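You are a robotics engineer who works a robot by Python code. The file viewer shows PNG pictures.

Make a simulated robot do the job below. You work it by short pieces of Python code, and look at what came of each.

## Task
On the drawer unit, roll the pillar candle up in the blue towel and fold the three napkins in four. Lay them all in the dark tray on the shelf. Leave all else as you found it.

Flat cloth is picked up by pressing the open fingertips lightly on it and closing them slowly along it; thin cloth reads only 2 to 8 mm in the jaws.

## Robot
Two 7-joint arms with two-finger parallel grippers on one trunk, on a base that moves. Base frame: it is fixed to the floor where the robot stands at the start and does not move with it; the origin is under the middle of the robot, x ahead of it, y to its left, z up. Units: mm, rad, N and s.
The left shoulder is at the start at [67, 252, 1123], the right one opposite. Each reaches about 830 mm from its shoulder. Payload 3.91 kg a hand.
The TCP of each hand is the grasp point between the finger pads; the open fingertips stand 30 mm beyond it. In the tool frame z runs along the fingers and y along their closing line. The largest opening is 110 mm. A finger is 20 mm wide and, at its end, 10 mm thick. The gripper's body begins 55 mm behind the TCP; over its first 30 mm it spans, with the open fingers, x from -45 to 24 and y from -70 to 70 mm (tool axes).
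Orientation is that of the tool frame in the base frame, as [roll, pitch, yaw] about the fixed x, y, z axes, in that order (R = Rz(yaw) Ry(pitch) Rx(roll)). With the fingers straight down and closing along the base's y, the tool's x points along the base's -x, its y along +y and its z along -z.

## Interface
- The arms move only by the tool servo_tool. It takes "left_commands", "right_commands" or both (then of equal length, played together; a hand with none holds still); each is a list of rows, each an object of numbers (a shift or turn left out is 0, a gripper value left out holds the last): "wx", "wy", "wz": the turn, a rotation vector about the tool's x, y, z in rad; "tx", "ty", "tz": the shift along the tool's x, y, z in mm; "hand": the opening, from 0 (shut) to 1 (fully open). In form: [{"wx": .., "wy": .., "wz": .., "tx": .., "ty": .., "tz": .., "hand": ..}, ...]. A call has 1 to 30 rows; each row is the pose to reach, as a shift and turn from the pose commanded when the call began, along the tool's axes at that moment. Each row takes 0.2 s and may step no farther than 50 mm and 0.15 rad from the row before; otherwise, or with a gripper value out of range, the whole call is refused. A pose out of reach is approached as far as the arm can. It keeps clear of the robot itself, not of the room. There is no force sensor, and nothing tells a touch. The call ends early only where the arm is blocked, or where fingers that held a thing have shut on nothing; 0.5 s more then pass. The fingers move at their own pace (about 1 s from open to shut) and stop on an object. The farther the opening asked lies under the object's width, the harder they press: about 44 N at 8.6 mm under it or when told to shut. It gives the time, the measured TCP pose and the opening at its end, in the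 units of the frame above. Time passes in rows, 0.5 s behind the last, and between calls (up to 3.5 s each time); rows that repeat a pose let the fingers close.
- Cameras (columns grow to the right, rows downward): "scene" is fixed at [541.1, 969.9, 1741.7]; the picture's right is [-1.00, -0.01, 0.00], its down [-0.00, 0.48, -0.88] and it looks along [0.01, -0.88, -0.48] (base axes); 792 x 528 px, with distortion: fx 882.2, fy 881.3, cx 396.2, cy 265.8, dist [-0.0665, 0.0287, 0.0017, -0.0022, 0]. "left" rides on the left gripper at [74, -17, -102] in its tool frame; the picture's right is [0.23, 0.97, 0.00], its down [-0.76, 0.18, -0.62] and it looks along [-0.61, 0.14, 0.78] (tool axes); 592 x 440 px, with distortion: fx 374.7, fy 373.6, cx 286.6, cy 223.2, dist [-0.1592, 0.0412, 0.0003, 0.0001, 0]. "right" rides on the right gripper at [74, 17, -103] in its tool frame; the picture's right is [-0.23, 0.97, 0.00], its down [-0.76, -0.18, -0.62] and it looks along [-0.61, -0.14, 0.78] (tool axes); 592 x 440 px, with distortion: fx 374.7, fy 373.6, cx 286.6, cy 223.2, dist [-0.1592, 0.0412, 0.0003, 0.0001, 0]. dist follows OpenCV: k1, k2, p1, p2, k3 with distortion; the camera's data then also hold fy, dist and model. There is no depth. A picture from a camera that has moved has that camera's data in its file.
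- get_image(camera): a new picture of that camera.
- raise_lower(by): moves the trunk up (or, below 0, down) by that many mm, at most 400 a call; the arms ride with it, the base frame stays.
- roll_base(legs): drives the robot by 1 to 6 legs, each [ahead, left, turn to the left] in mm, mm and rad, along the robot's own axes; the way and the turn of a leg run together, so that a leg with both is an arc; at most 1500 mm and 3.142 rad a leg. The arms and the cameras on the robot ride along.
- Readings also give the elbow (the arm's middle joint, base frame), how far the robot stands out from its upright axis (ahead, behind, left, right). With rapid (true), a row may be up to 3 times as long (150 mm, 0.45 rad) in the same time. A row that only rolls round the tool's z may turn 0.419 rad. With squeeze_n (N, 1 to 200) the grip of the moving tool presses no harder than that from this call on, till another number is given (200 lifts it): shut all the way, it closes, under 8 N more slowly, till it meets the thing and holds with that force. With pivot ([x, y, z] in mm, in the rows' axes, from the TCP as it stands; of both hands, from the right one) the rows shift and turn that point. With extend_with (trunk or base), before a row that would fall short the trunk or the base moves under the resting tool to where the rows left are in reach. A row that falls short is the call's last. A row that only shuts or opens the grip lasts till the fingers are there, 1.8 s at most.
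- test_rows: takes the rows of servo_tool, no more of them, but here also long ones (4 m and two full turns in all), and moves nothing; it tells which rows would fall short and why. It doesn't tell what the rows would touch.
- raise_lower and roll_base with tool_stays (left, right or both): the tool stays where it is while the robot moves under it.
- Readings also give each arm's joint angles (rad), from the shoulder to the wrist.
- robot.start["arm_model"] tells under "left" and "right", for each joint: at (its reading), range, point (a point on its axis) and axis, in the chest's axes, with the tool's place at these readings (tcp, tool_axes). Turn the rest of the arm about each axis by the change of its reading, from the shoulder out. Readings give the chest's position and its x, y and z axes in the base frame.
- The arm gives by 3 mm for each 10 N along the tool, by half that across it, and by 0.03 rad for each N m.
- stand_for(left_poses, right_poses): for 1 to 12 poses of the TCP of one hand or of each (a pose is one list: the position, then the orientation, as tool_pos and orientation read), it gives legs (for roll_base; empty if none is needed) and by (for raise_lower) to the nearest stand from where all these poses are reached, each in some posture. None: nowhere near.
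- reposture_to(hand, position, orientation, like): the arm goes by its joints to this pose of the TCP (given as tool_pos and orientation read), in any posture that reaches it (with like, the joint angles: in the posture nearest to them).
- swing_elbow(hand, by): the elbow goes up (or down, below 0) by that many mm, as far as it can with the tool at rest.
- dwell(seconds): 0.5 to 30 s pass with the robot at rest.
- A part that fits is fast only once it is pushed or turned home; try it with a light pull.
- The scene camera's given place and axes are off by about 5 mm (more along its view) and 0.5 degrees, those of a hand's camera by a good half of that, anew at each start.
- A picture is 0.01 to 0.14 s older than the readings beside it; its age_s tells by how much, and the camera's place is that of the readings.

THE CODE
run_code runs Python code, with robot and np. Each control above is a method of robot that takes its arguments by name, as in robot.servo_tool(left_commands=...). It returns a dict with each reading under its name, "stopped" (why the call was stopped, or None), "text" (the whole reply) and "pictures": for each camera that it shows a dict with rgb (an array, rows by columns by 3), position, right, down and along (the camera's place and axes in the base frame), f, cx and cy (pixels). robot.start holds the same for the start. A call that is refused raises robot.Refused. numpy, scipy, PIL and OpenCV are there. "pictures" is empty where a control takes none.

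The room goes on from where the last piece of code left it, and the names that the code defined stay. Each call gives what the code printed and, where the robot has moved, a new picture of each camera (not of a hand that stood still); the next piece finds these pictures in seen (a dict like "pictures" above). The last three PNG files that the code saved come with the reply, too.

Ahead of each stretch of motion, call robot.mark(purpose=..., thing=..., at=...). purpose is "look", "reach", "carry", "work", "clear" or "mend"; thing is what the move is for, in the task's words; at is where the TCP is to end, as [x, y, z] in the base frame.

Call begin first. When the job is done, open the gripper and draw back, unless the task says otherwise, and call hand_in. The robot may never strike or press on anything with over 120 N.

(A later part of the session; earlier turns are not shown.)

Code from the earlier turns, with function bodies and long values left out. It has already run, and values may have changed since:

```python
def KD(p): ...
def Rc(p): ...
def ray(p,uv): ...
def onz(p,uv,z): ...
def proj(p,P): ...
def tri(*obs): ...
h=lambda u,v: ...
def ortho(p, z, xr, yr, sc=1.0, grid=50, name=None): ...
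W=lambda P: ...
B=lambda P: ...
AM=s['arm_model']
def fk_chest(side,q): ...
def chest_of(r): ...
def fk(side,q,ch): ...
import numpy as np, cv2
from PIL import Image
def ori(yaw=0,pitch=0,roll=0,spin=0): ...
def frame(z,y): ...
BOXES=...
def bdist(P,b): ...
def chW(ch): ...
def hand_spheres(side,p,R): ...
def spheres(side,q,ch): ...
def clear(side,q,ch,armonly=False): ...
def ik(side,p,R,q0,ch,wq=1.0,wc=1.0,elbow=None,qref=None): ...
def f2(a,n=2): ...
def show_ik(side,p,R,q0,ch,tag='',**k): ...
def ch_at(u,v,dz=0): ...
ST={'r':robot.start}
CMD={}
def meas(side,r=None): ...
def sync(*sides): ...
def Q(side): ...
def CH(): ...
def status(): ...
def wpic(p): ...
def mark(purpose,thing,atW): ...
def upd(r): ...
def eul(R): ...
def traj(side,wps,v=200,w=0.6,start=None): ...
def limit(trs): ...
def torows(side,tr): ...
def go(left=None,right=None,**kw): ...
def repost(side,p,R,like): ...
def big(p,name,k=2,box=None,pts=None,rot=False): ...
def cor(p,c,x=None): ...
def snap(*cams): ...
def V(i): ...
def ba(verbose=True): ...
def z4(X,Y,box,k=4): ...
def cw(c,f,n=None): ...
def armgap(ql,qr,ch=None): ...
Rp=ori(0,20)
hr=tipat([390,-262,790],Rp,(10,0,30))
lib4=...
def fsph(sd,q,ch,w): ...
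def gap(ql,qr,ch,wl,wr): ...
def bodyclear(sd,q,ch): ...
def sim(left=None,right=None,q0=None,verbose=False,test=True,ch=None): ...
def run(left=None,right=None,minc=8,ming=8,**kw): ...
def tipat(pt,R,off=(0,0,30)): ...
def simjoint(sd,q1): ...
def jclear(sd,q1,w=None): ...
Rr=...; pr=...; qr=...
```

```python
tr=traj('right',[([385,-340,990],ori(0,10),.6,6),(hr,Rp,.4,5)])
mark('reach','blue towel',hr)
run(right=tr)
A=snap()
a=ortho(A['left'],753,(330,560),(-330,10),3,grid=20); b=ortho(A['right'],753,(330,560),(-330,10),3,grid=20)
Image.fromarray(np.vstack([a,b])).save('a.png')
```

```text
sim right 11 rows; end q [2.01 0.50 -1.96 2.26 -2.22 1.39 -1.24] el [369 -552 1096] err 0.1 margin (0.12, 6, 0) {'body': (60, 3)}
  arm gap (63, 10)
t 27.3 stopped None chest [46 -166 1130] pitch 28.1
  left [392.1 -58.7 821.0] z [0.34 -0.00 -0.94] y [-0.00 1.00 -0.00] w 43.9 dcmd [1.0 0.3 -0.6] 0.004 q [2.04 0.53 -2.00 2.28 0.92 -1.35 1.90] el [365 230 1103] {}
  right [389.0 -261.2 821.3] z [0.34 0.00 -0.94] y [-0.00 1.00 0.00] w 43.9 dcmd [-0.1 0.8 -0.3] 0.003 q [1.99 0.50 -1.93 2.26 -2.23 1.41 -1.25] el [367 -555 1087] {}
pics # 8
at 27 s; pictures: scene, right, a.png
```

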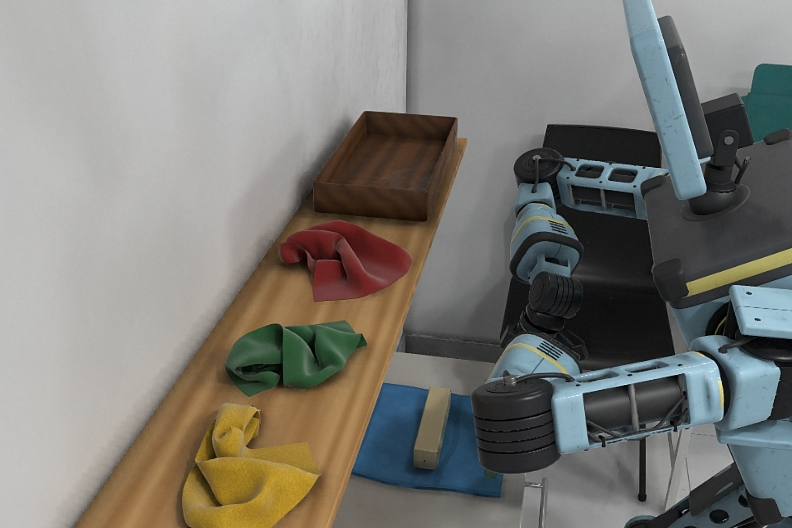

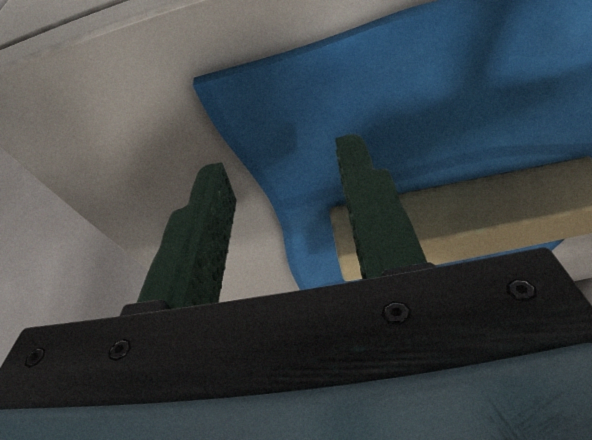

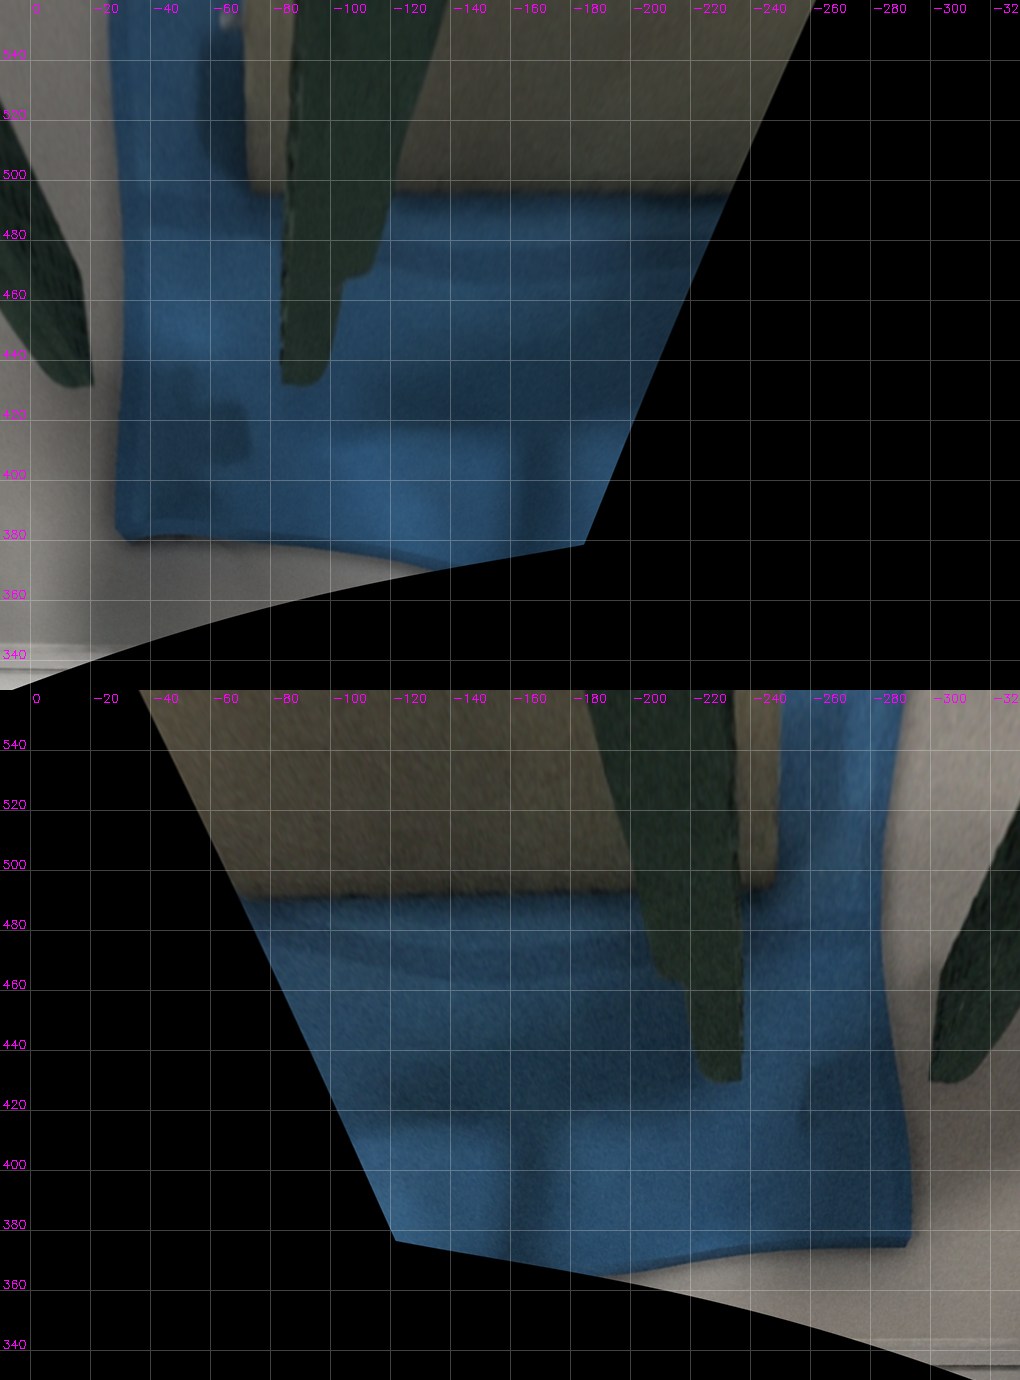

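```python
def low(sd,off=(10,0,30)):
    p,R=meas(sd); return p+R@np.array(off,float)
pl=tipat([391,-62,749.5],Rp,(10,0,30)); pr=tipat([386,-260,749.5],Rp,(10,0,30))
mark('reach','blue towel',pl)
run(left=traj('left',[(pl+[0,0,10],Rp,.4,1),(pl,Rp,.4,2)]),right=traj('right',[(pr+[0,0,10],Rp,.4,1),(pr,Rp,.4,2)]))
print(low('left'),low('right'))
A=snap()
```

```text
sim left 3 rows; end q [1.96 0.49 -2.05 2.21 0.82 -1.32 1.92] el [367 220 1077] err 0.0 margin (0.28, 4, 0) {'unit': (79, 2)}
sim right 3 rows; end q [1.91 0.48 -1.99 2.21 -2.33 1.38 -1.23] el [367 -547 1062] err 0.0 margin (0.28, 4, 0) {'unit': (79, 2)}
  arm gap (58, 0)
t 28.2 stopped None chest [45 -166 1133] pitch 27.9
  left [390.7 -62.3 783.2] z [0.35 -0.00 -0.94] y [-0.00 1.00 -0.00] w 43.9 dcmd [0.5 -0.3 2.1] 0.007 q [1.96 0.49 -2.05 2.21 0.81 -1.32 1.92] el [366 221 1080] {}
  right [384.7 -259.4 782.1] z [0.34 0.00 -0.94] y [-0.00 1.00 0.00] w 43.9 dcmd [-0.5 0.6 1.0] 0.005 q [1.90 0.48 -1.99 2.21 -2.34 1.37 -1.24] el [366 -548 1063] {}
[391.7 -62.4 751.6] [ 385.5 -259.3  750.5]
pics # 9
at 28 s; pictures: scene, right, left
```

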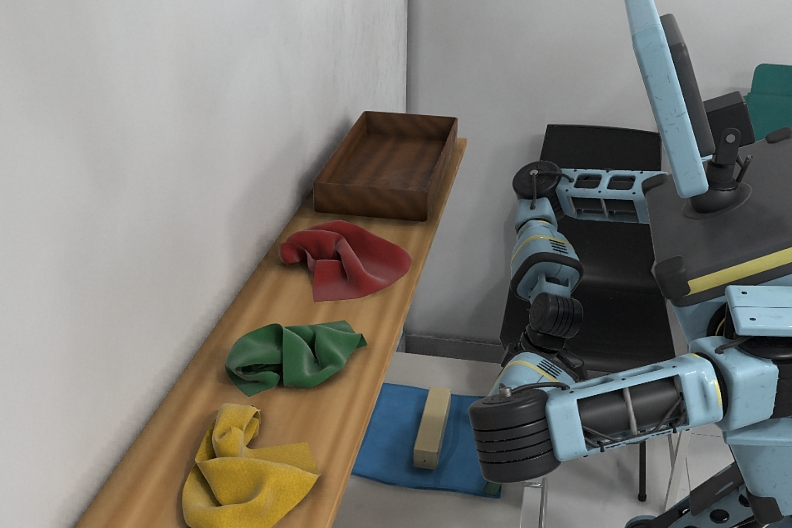

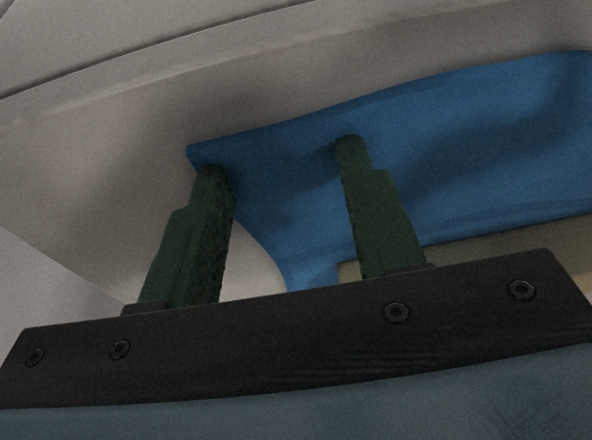

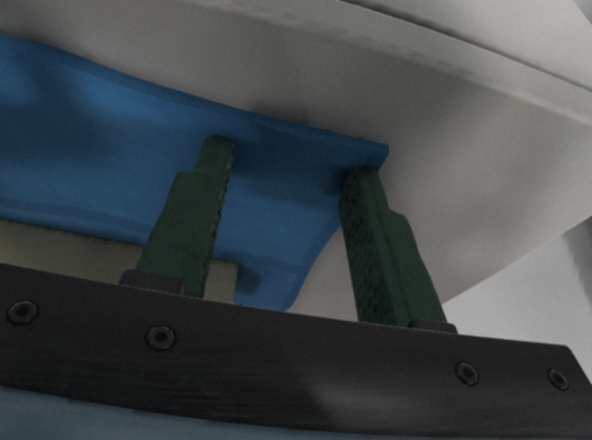

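```python
mark('work','blue towel',pl+[0,-10,0])
run(left=traj('left',[(pl+[0,-10,0.5],Rp,.12,5),(pl+[0,-11,1],Rp,0,1),(None,None,0,1)]),right=traj('right',[(pr+[0,10,0],Rp,.12,5),(pr+[0,11,.5],Rp,0,1),(None,None,0,1)]))
A=snap()
```

```text
sim left 7 rows; end q [1.95 0.46 -2.04 2.19 0.83 -1.32 1.93] el [370 209 1078] err 0.0 margin (0.31, 4, 0) {'unit': (79, 0)}
sim right 7 rows; end q [1.89 0.45 -1.98 2.18 -2.33 1.38 -1.22] el [369 -537 1061] err 0.0 margin (0.31, 4, 0) {'unit': (79, 4)}
  arm gap (36, 5)
t 29.6 stopped None chest [45 -167 1133] pitch 27.9
  left [390.7 -73.3 783.6] z [0.35 0.00 -0.94] y [0.00 1.00 0.00] w 5.0 dcmd [0.6 -0.3 1.5] 0.005 q [1.95 0.46 -2.04 2.19 0.83 -1.33 1.93] el [370 209 1078] {}
  right [384.6 -248.0 782.7] z [0.34 0.00 -0.94] y [-0.00 1.00 -0.00] w 5.0 dcmd [-0.5 1.0 1.1] 0.003 q [1.89 0.44 -1.98 2.19 -2.32 1.39 -1.23] el [370 -536 1061] {}
pics # 10
at 30 s; pictures: scene, right, left
```

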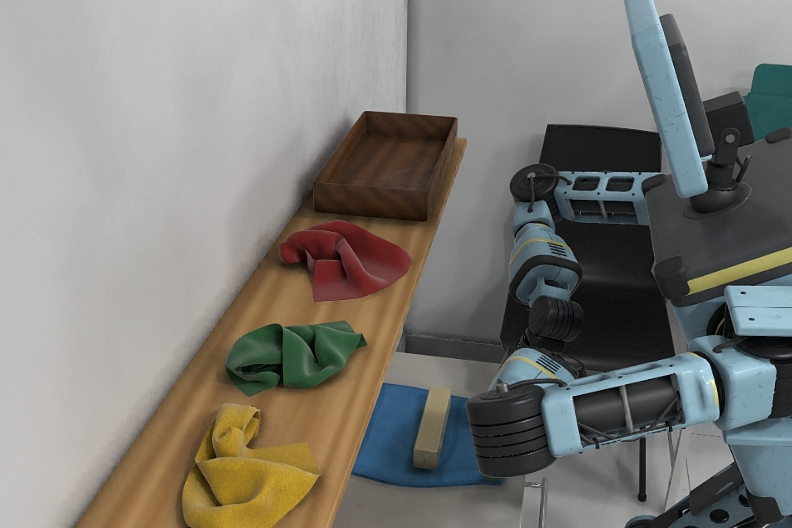

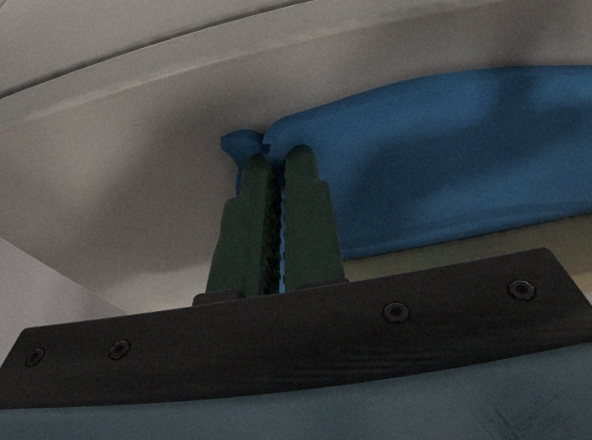

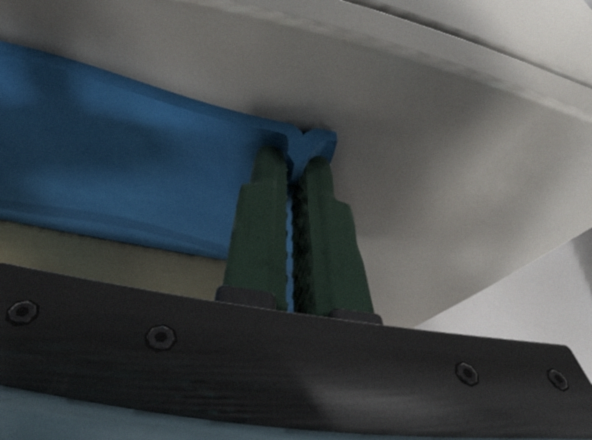

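```python
def both(wl,**k):
    """wl: list of (u,z,pitch,hand,n) for the pinch points"""
    out={}
    for sd,v,du in (('left',VL,2),('right',VR,-2)):
        out[sd]=traj(sd,[(tipat([u+du,v,z],ori(0,pt),(5,0,27)),ori(0,pt),hh,n) for u,z,pt,hh,n in wl])
    return out
VL,VR=-73,-249
for sd in ('left','right'): print(CMD[sd][0]+CMD[sd][1]@[5,0,27])
t=both([(385,762,20,0,1),(340,768,10,0,3),(277,772,0,0,4)])
mark('work','blue towel',t['left'][-1][0])
run(**t)
A=snap()
```

```text
[394.7 -73.  755. ]
[ 389.7 -249.   754.5]
sim left 8 rows; end q [1.93 0.47 -1.97 2.35 1.16 -1.34 1.95] el [368 212 1072] err 0.0 margin (0.17, 4, 7) {}
sim right 8 rows; end q [1.86 0.45 -1.91 2.34 -2.00 1.40 -1.19] el [367 -538 1053] err 0.0 margin (0.17, 4, 7) {}
  arm gap (36, 0)
t 31.8 stopped None chest [46 -166 1132] pitch 28.0
  left [284.0 -72.5 798.9] z [-0.00 -0.00 -1.00] y [0.00 1.00 -0.00] w 5.0 dcmd [-0.0 0.5 -0.1] 0.003 q [1.94 0.47 -1.98 2.35 1.16 -1.33 1.95] el [369 212 1074] {}
  right [279.6 -248.4 798.7] z [0.00 0.00 -1.00] y [0.00 1.00 0.00] w 4.6 dcmd [-0.4 0.6 -0.3] 0.002 q [1.87 0.45 -1.91 2.34 -1.99 1.40 -1.18] el [369 -537 1054] {}
pics # 11
at 32 s; pictures: scene, right, left
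```

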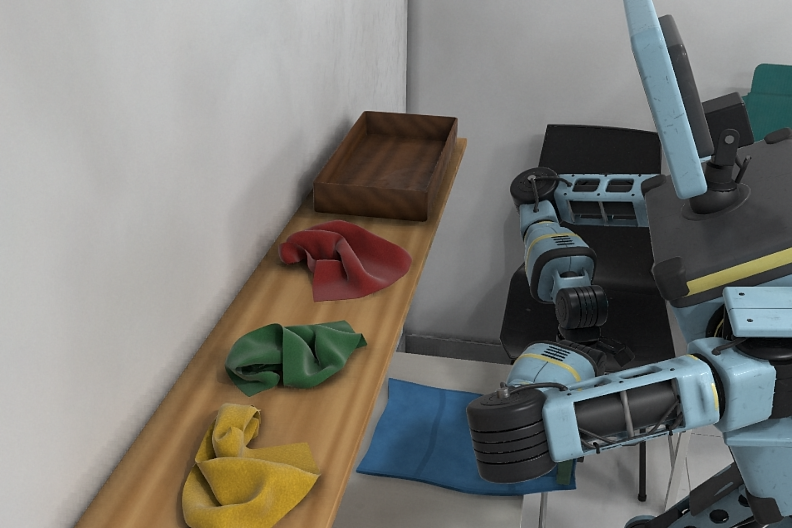

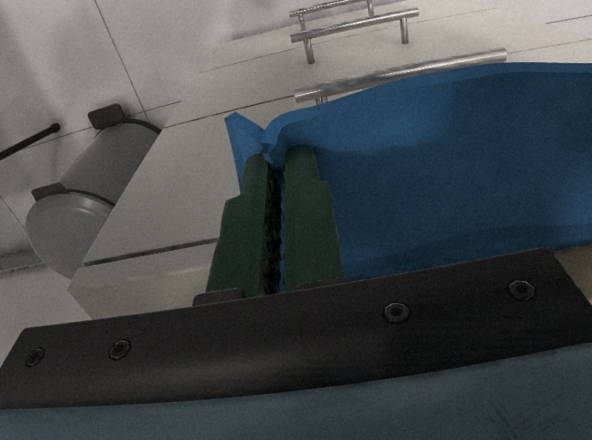

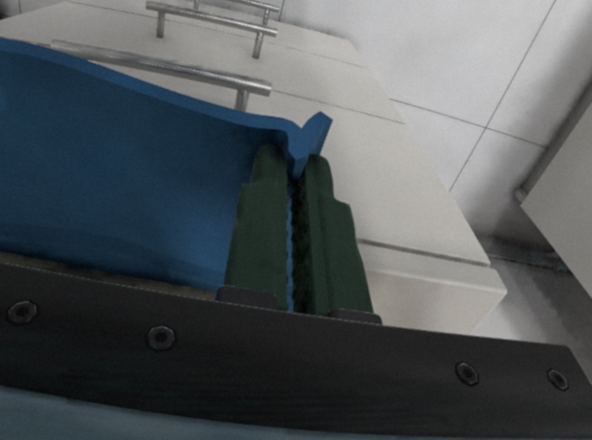

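```python
a=ortho(A['left'],753,(300,480),(-330,10),3,grid=20); b=ortho(A['right'],753,(300,480),(-330,10),3,grid=20)
Image.fromarray(np.vstack([a,b])).save('a.png')
ortho(A['scene'],753,(250,680),(-400,100),2,name='b.png');
```

```text
at 32 s; pictures: a.png, b.png
```

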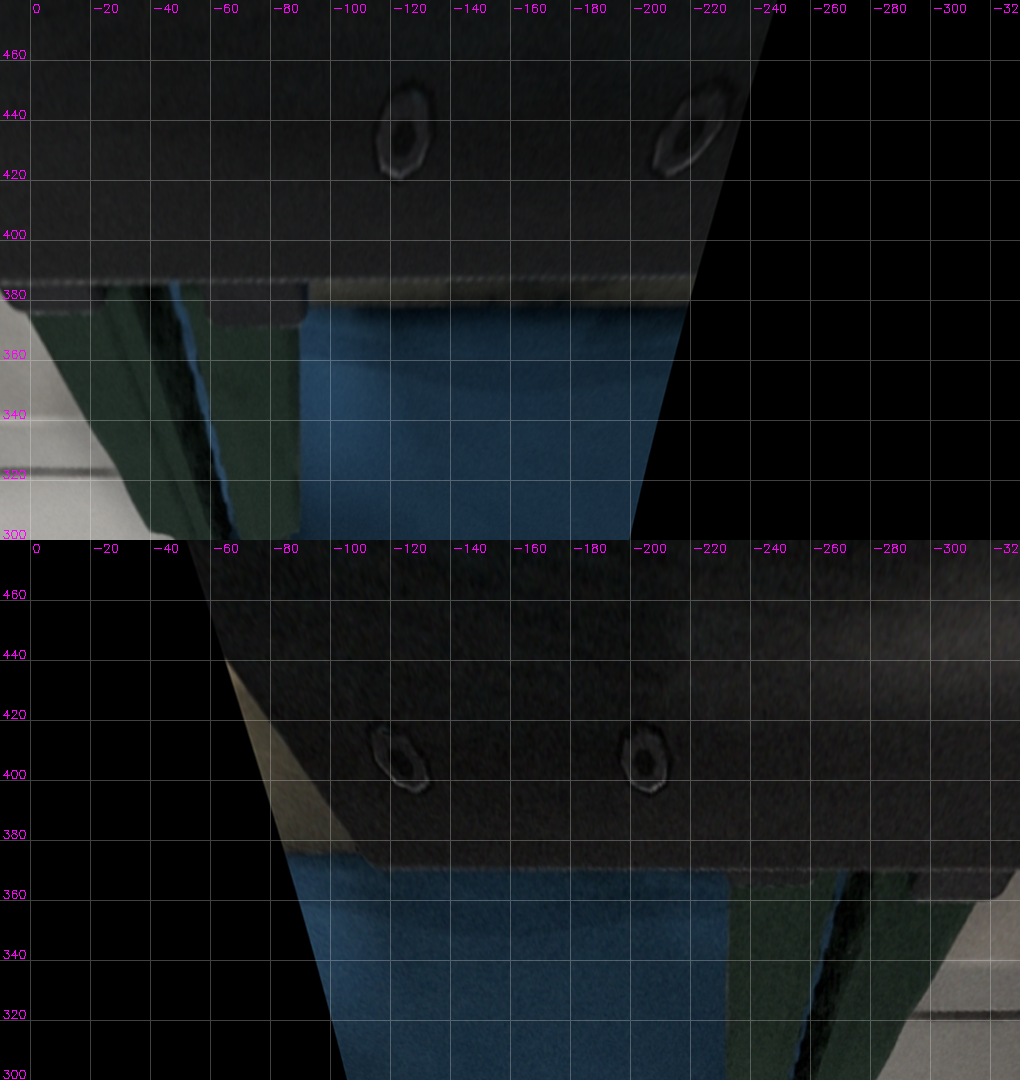

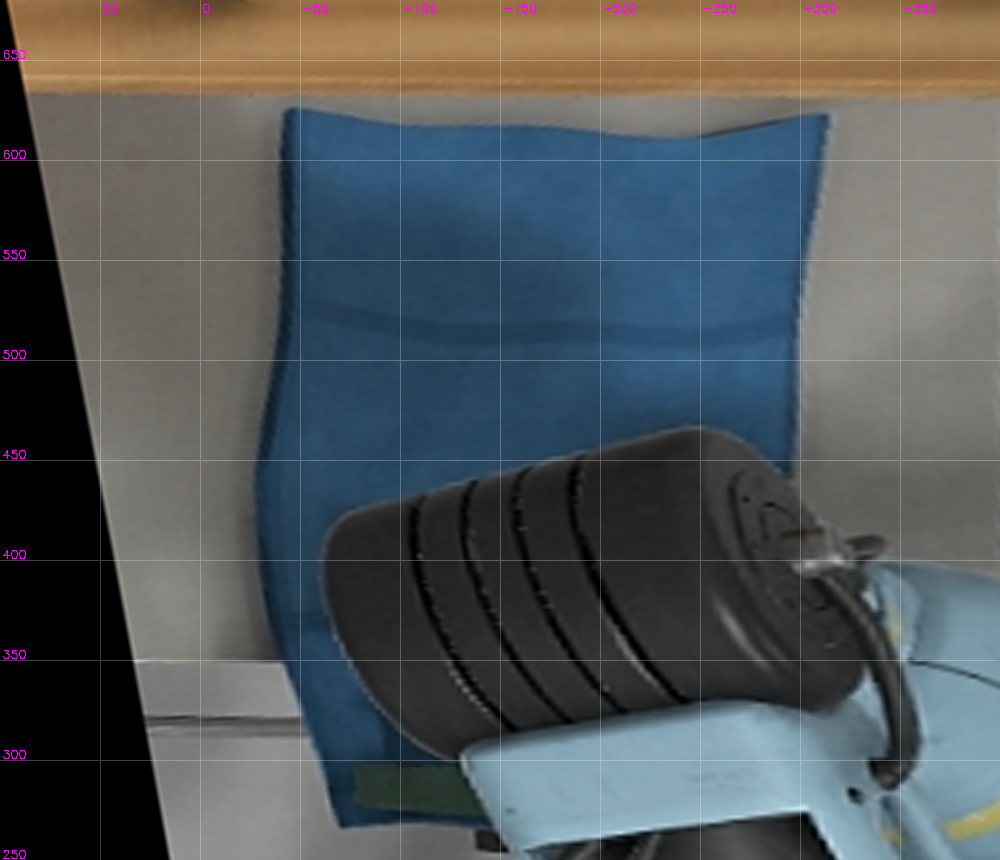

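```python
t=both([(297,804,-3,0,2),(335,830,-10,0,2),(372,836,-18,0,2),(396,826,-26,0,2),(406,816,-30,0,1)])
sim(**t)
for ez in (1000,960,920):
    q0={sd:ik(sd,CMD[sd][0],CMD[sd][1],Q(sd),CH(),wq=.1,elbow=ez)[0] for sd in ('left','right')}
    print(ez,[f2(fk(sd,q0[sd],CH())[2][3],0) for sd in q0]); sim(**t,q0=q0)
```

```text
sim left 9 rows; end q [1.93 0.40 -1.75 1.55 1.93 -1.56 1.11] el [378 190 1076] err 0.0 margin (0.17, 4, 0) {'shelf': (-13, 8)}
sim right 9 rows; end q [1.88 0.39 -1.68 1.56 -1.26 1.60 -1.99] el [377 -518 1062] err 0.0 margin (0.18, 4, 0) {'shelf': (-8, 8), 'tray': (21, 8)}
  arm gap (36, 0)
1000 ['[339 230 1000]', '[346 -550 1000]']
sim left 9 rows; end q [1.74 0.41 -1.49 1.55 1.76 -1.74 1.16] el [365 192 1026] err 0.0 margin (0.17, 4, 0) {'shelf': (-1, 8)}
sim right 9 rows; end q [1.74 0.39 -1.49 1.56 -1.38 1.73 -1.96] el [368 -518 1025] err 0.0 margin (0.18, 4, 0) {'shelf': (1, 8), 'tray': (31, 8)}
  arm gap (36, 0)
960 ['[317 233 962]', '[324 -553 962]']
sim left 9 rows; end q [1.70 0.41 -1.42 1.55 1.72 -1.78 1.17] el [361 191 1014] err 0.0 margin (0.17, 4, 0) {'shelf': (3, 8)}
sim right 9 rows; end q [1.69 0.39 -1.42 1.56 -1.43 1.78 -1.95] el [364 -517 1012] err 0.0 margin (0.18, 4, 0) {'shelf': (5, 8), 'tray': (34, 8)}
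  arm gap (36, 0)
920 ['[308 232 948]', '[315 -553 948]']
sim left 9 rows; end q [1.69 0.41 -1.41 1.55 1.71 -1.79 1.17] el [361 191 1012] err 0.0 margin (0.17, 4, 0) {'shelf': (3, 8)}
sim right 9 rows; end q [1.69 0.39 -1.41 1.56 -1.43 1.78 -1.95] el [363 -517 1010] err 0.0 margin (0.18, 4, 0) {'shelf': (5, 8), 'tray': (35, 8)}
  arm gap (36, 0)
at 32 s; pictures: scene
```

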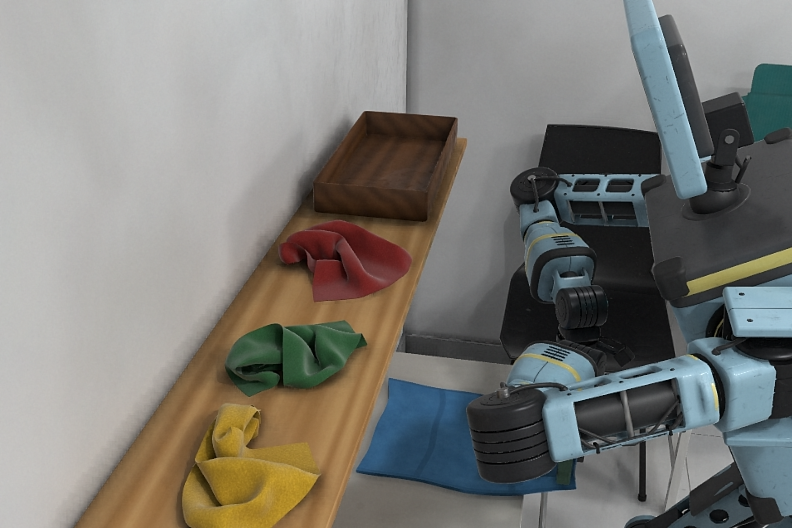

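```python
def both(wl):
    out={}
    for sd,v,du,sg in (('left',VL,2,-1),('right',VR,-2,1)):
        out[sd]=traj(sd,[(tipat([u+du,v,z],ori(0,pt,sg*ro),(5,0,27)),ori(0,pt,sg*ro),hh,n) for u,z,pt,ro,hh,n in wl])
    return out
for P_,ro in ((-15,0),(-20,25),(-25,35)):
    t=both([(297,804,P_*.1,ro*.1,0,2),(335,830,P_*.3,ro*.3,0,2),(372,836,P_*.6,ro*.6,0,2),(398,826,P_*.85,ro*.85,0,2),(410,816,P_,ro,0,1)])
    print(P_,ro); sim(**t,test=False)
```

```text
-15 0
sim left 9 rows; end q [2.00 0.47 -1.79 1.78 1.72 -1.41 1.28] el [373 210 1097] err 0.0 margin (0.17, 4, 0) {'shelf': (15, 8)}
sim right 9 rows; end q [1.94 0.45 -1.72 1.78 -1.46 1.46 -1.83] el [374 -537 1081] err 0.0 margin (0.17, 4, 0) {'shelf': (18, 8), 'tray': (42, 8)}
  arm gap (36, 0)
-20 25
sim left 9 rows; end q [1.85 0.70 -1.67 1.81 1.89 -1.15 1.05] el [330 278 1063] err 0.1 margin (0.16, 4, 0) {'shelf': (27, 8)}
sim right 9 rows; end q [1.79 0.69 -1.60 1.82 -1.31 1.19 -2.05] el [330 -606 1048] err 0.0 margin (0.17, 4, 0) {'shelf': (30, 8), 'tray': (57, 8)}
  arm gap (40, 0)
-25 35
sim left 9 rows; end q [1.76 0.76 -1.61 1.76 2.03 -1.10 0.92] el [313 294 1044] err 0.1 margin (0.16, 4, 0) {'shelf': (35, 7), 'unit': (79, 8)}
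sim right 9 rows; end q [1.70 0.74 -1.53 1.78 -1.17 1.12 -2.17] el [313 -622 1030] err 0.1 margin (0.17, 4, 0) {'shelf': (39, 7), 'unit': (79, 8), 'tray': (66, 7)}
  arm gap (42, 0)
at 32 s; pictures: none, as the robot has not moved
```

```python
P_,ro=-22,27
t=both([(297,804,P_*.1,ro*.1,0,2),(335,830,P_*.3,ro*.3,0,2),(372,836,P_*.6,ro*.6,0,2),(398,827,P_*.85,ro*.85,0,2),(411,817,P_,ro,0,1)])
mark('work','blue towel',t['left'][-1][0])
run(**t)
A=snap()
big(A['left'],'a.png',2);big(A['right'],'b.png',2);big(A['scene'],'c.png',5,(340,340,600,528));
```

```text
sim left 9 rows; end q [1.83 0.71 -1.66 1.78 1.93 -1.15 1.01] el [328 280 1059] err 0.1 margin (0.16, 4, 0) {'shelf': (25, 8)}
sim right 9 rows; end q [1.77 0.69 -1.58 1.79 -1.26 1.19 -2.08] el [328 -608 1044] err 0.0 margin (0.17, 4, 0) {'shelf': (29, 8), 'tray': (56, 8)}
  arm gap (40, 0)
t 34.3 stopped None chest [46 -166 1132] pitch 28.0
  left [426.6 -60.4 837.0] z [-0.33 -0.46 -0.82] y [-0.17 0.89 -0.43] w 4.6 dcmd [-0.0 0.4 -0.4] 0.006 q [1.84 0.71 -1.67 1.78 1.94 -1.14 1.00] el [328 281 1060] {'shelf': 26}
  right [422.8 -261.0 837.7] z [-0.33 0.46 -0.83] y [0.17 0.89 0.42] w 4.6 dcmd [0.1 0.3 0.3] 0.002 q [1.78 0.69 -1.59 1.79 -1.25 1.18 -2.09] el [329 -608 1047] {'shelf': 28, 'tray': 55}
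pics # 12
at 34 s; pictures: scene, right, left, a.png, b.png, c.png
```

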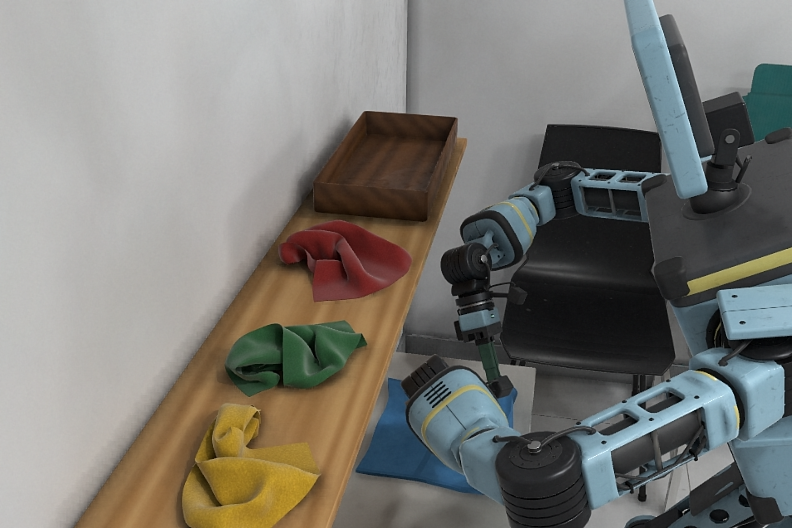

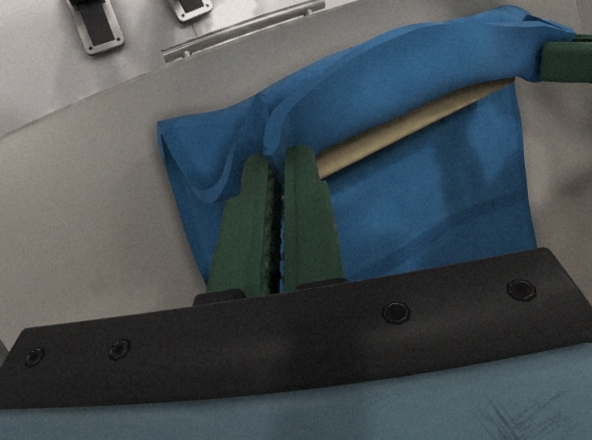

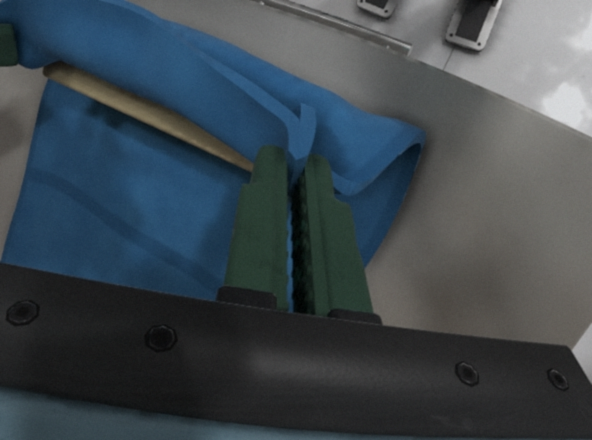

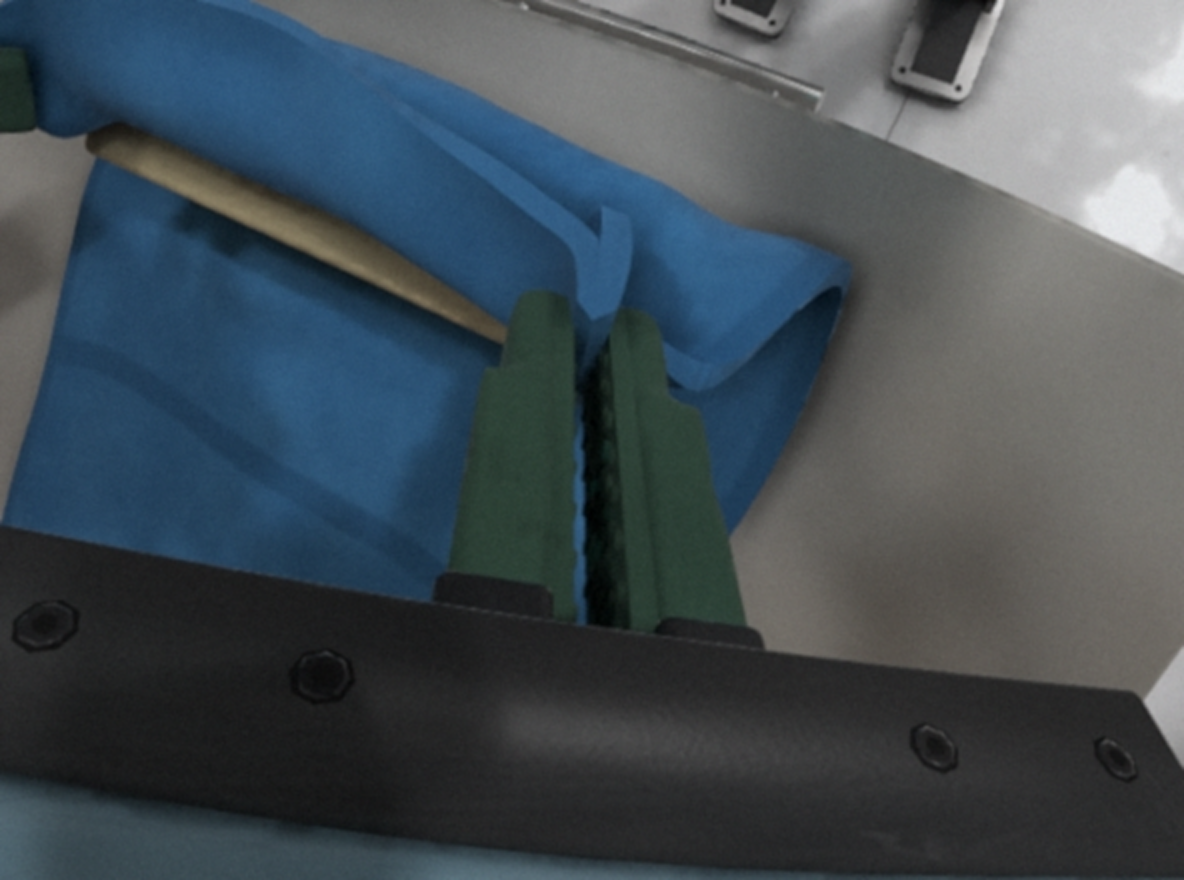

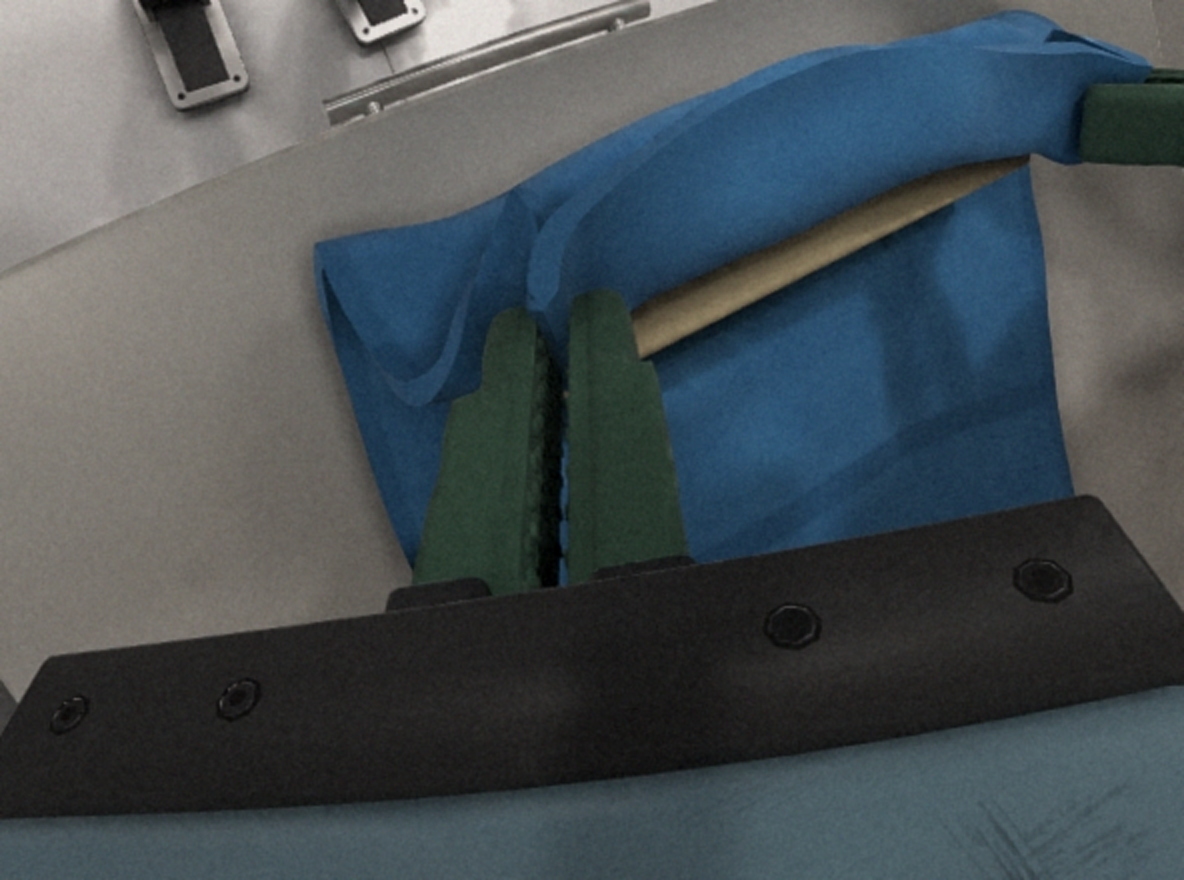

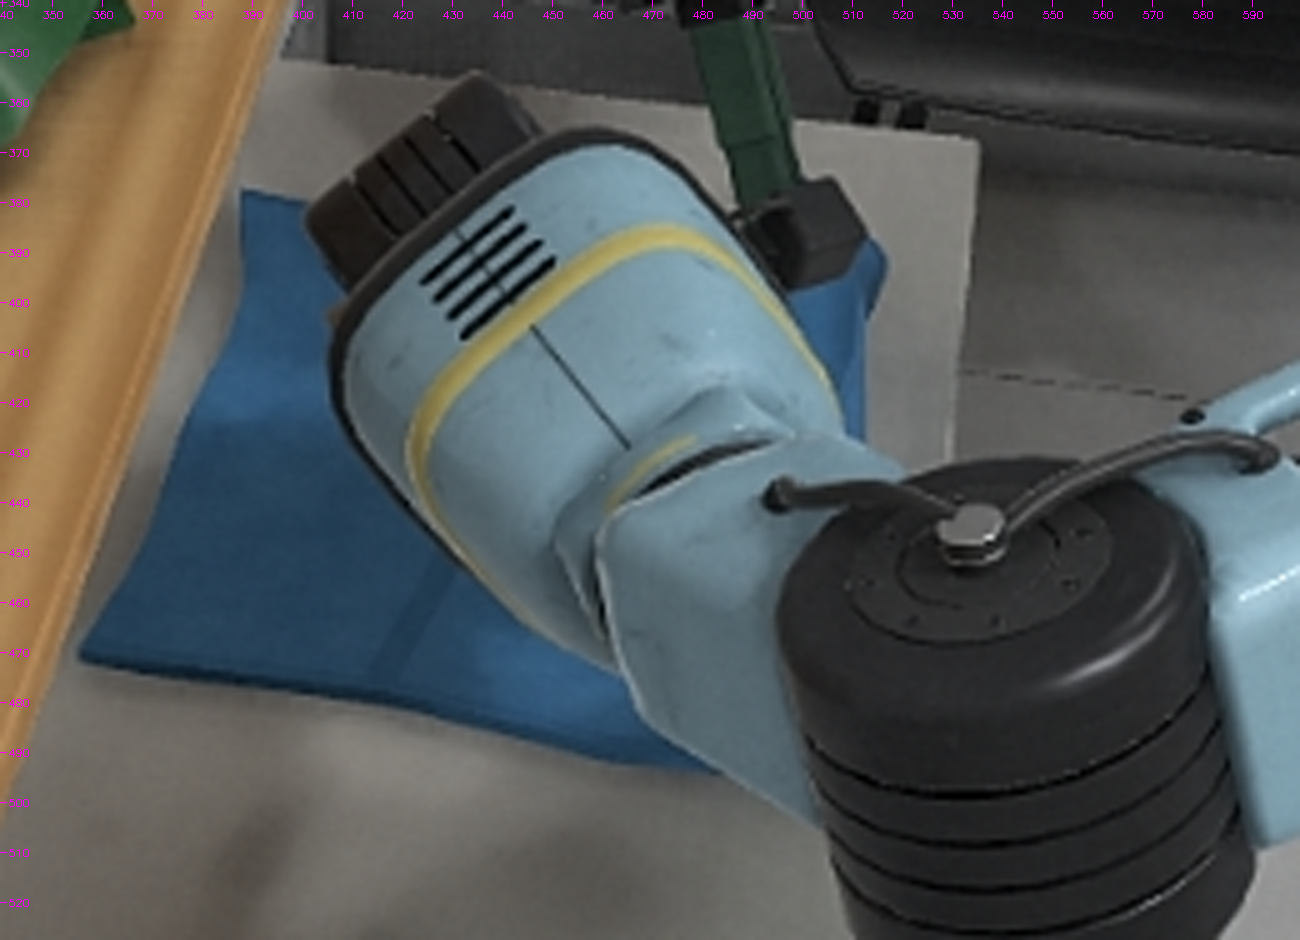

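```python
a=ortho(A['left'],753,(330,500),(-330,10),3,grid=20); b=ortho(A['right'],753,(330,500),(-330,10),3,grid=20)
Image.fromarray(np.vstack([a,b])).save('a.png')
print(A['left']['position'],A['right']['position'])
pts=[[u,v,z] for v in (-72,-160,-249) for u,z in ((416,754),(416,794),(376,794))]
big(A['left'],'b.png',2,pts=pts);
```

```text
[392.5 -33.2 949. ] [ 391.2 -290.4  957.3]
at 34 s; pictures: a.png, b.png
```

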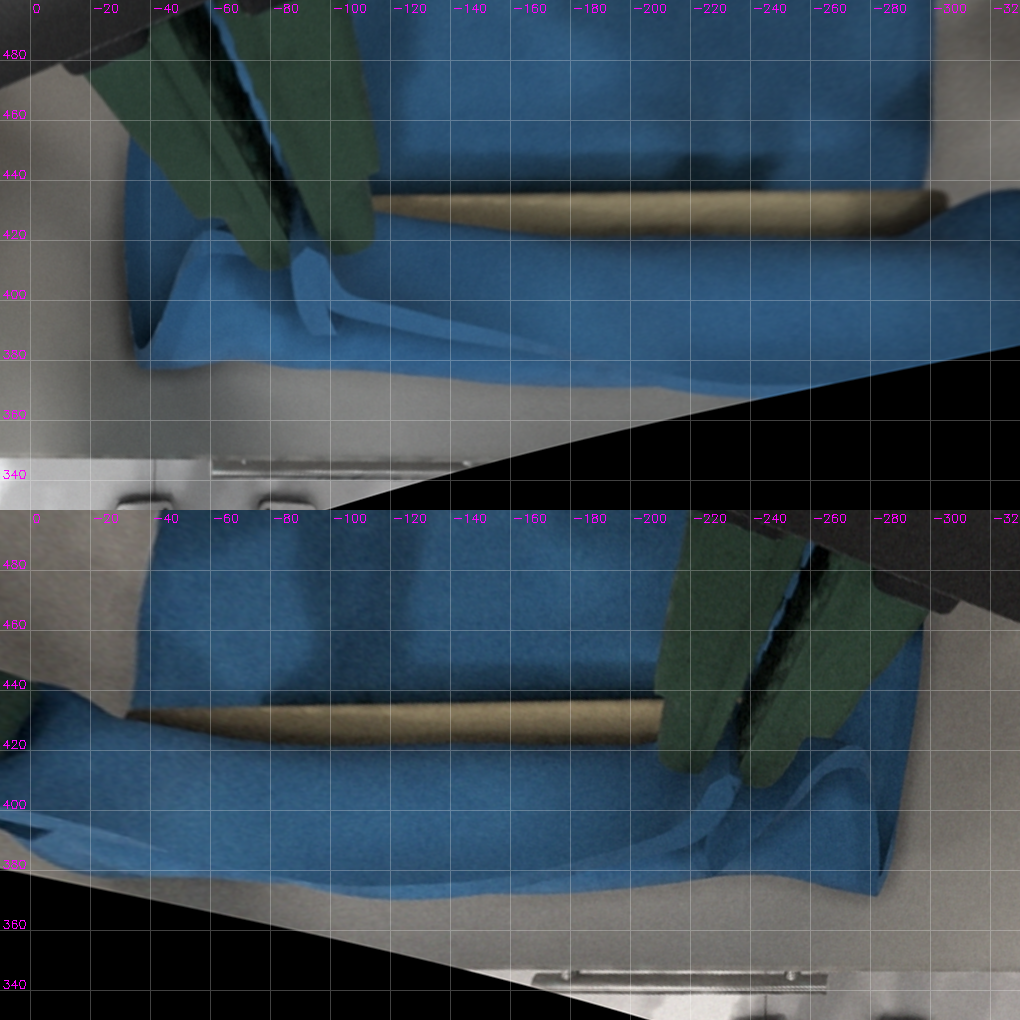

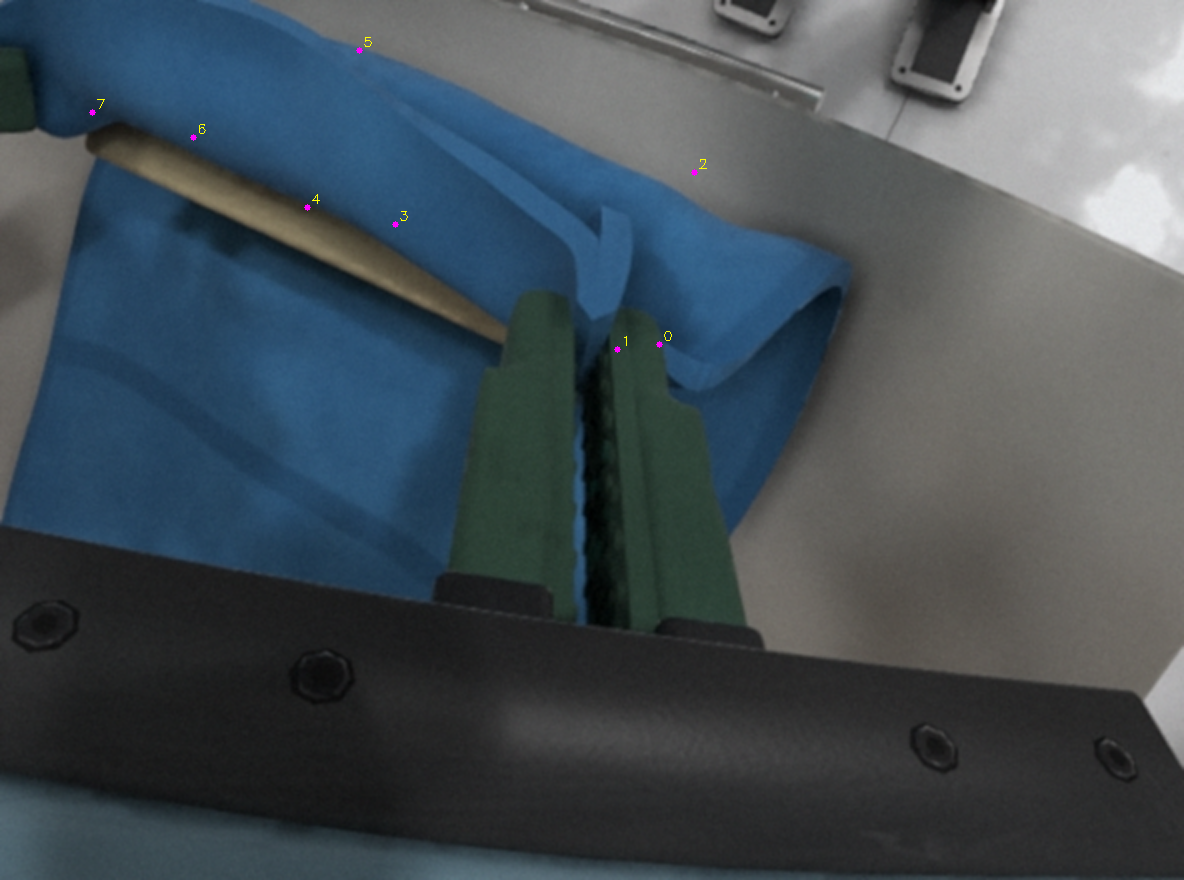

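```python
t=both([(411,817,P_,ro,.22,1),(411,818,P_,ro,.3,1),(402,850,-5,18,.3,3)])
mark('clear','blue towel',t['left'][-1][0])
run(**t)
A=snap()
big(A['left'],'a.png',2);big(A['right'],'b.png',2);
```

```text
sim left 5 rows; end q [2.00 0.72 -1.72 2.06 1.61 -1.14 1.32] el [331 284 1102] err 0.1 margin (0.45, 4, 4) {'shelf': (25, 1)}
sim right 5 rows; end q [1.93 0.70 -1.64 2.07 -1.58 1.19 -1.79] el [335 -610 1086] err 0.0 margin (0.45, 4, 4) {'shelf': (28, 1), 'tray': (55, 1)}
  arm gap (100, 4)
t 36.6 stopped None chest [46 -166 1132] pitch 28.0
  left [410.7 -64.3 874.9] z [-0.08 -0.31 -0.95] y [-0.02 0.95 -0.31] w 32.7 dcmd [-0.6 0.3 -0.2] 0.008 q [2.02 0.72 -1.75 2.07 1.61 -1.12 1.31] el [332 285 1108] {}
  right [406.7 -257.3 875.3] z [-0.08 0.31 -0.95] y [0.03 0.95 0.31] w 32.7 dcmd [-0.5 0.0 0.2] 0.003 q [1.96 0.70 -1.67 2.07 -1.57 1.17 -1.78] el [336 -610 1093] {}
pics # 13
at 37 s; pictures: scene, right, left, a.png, b.png
```

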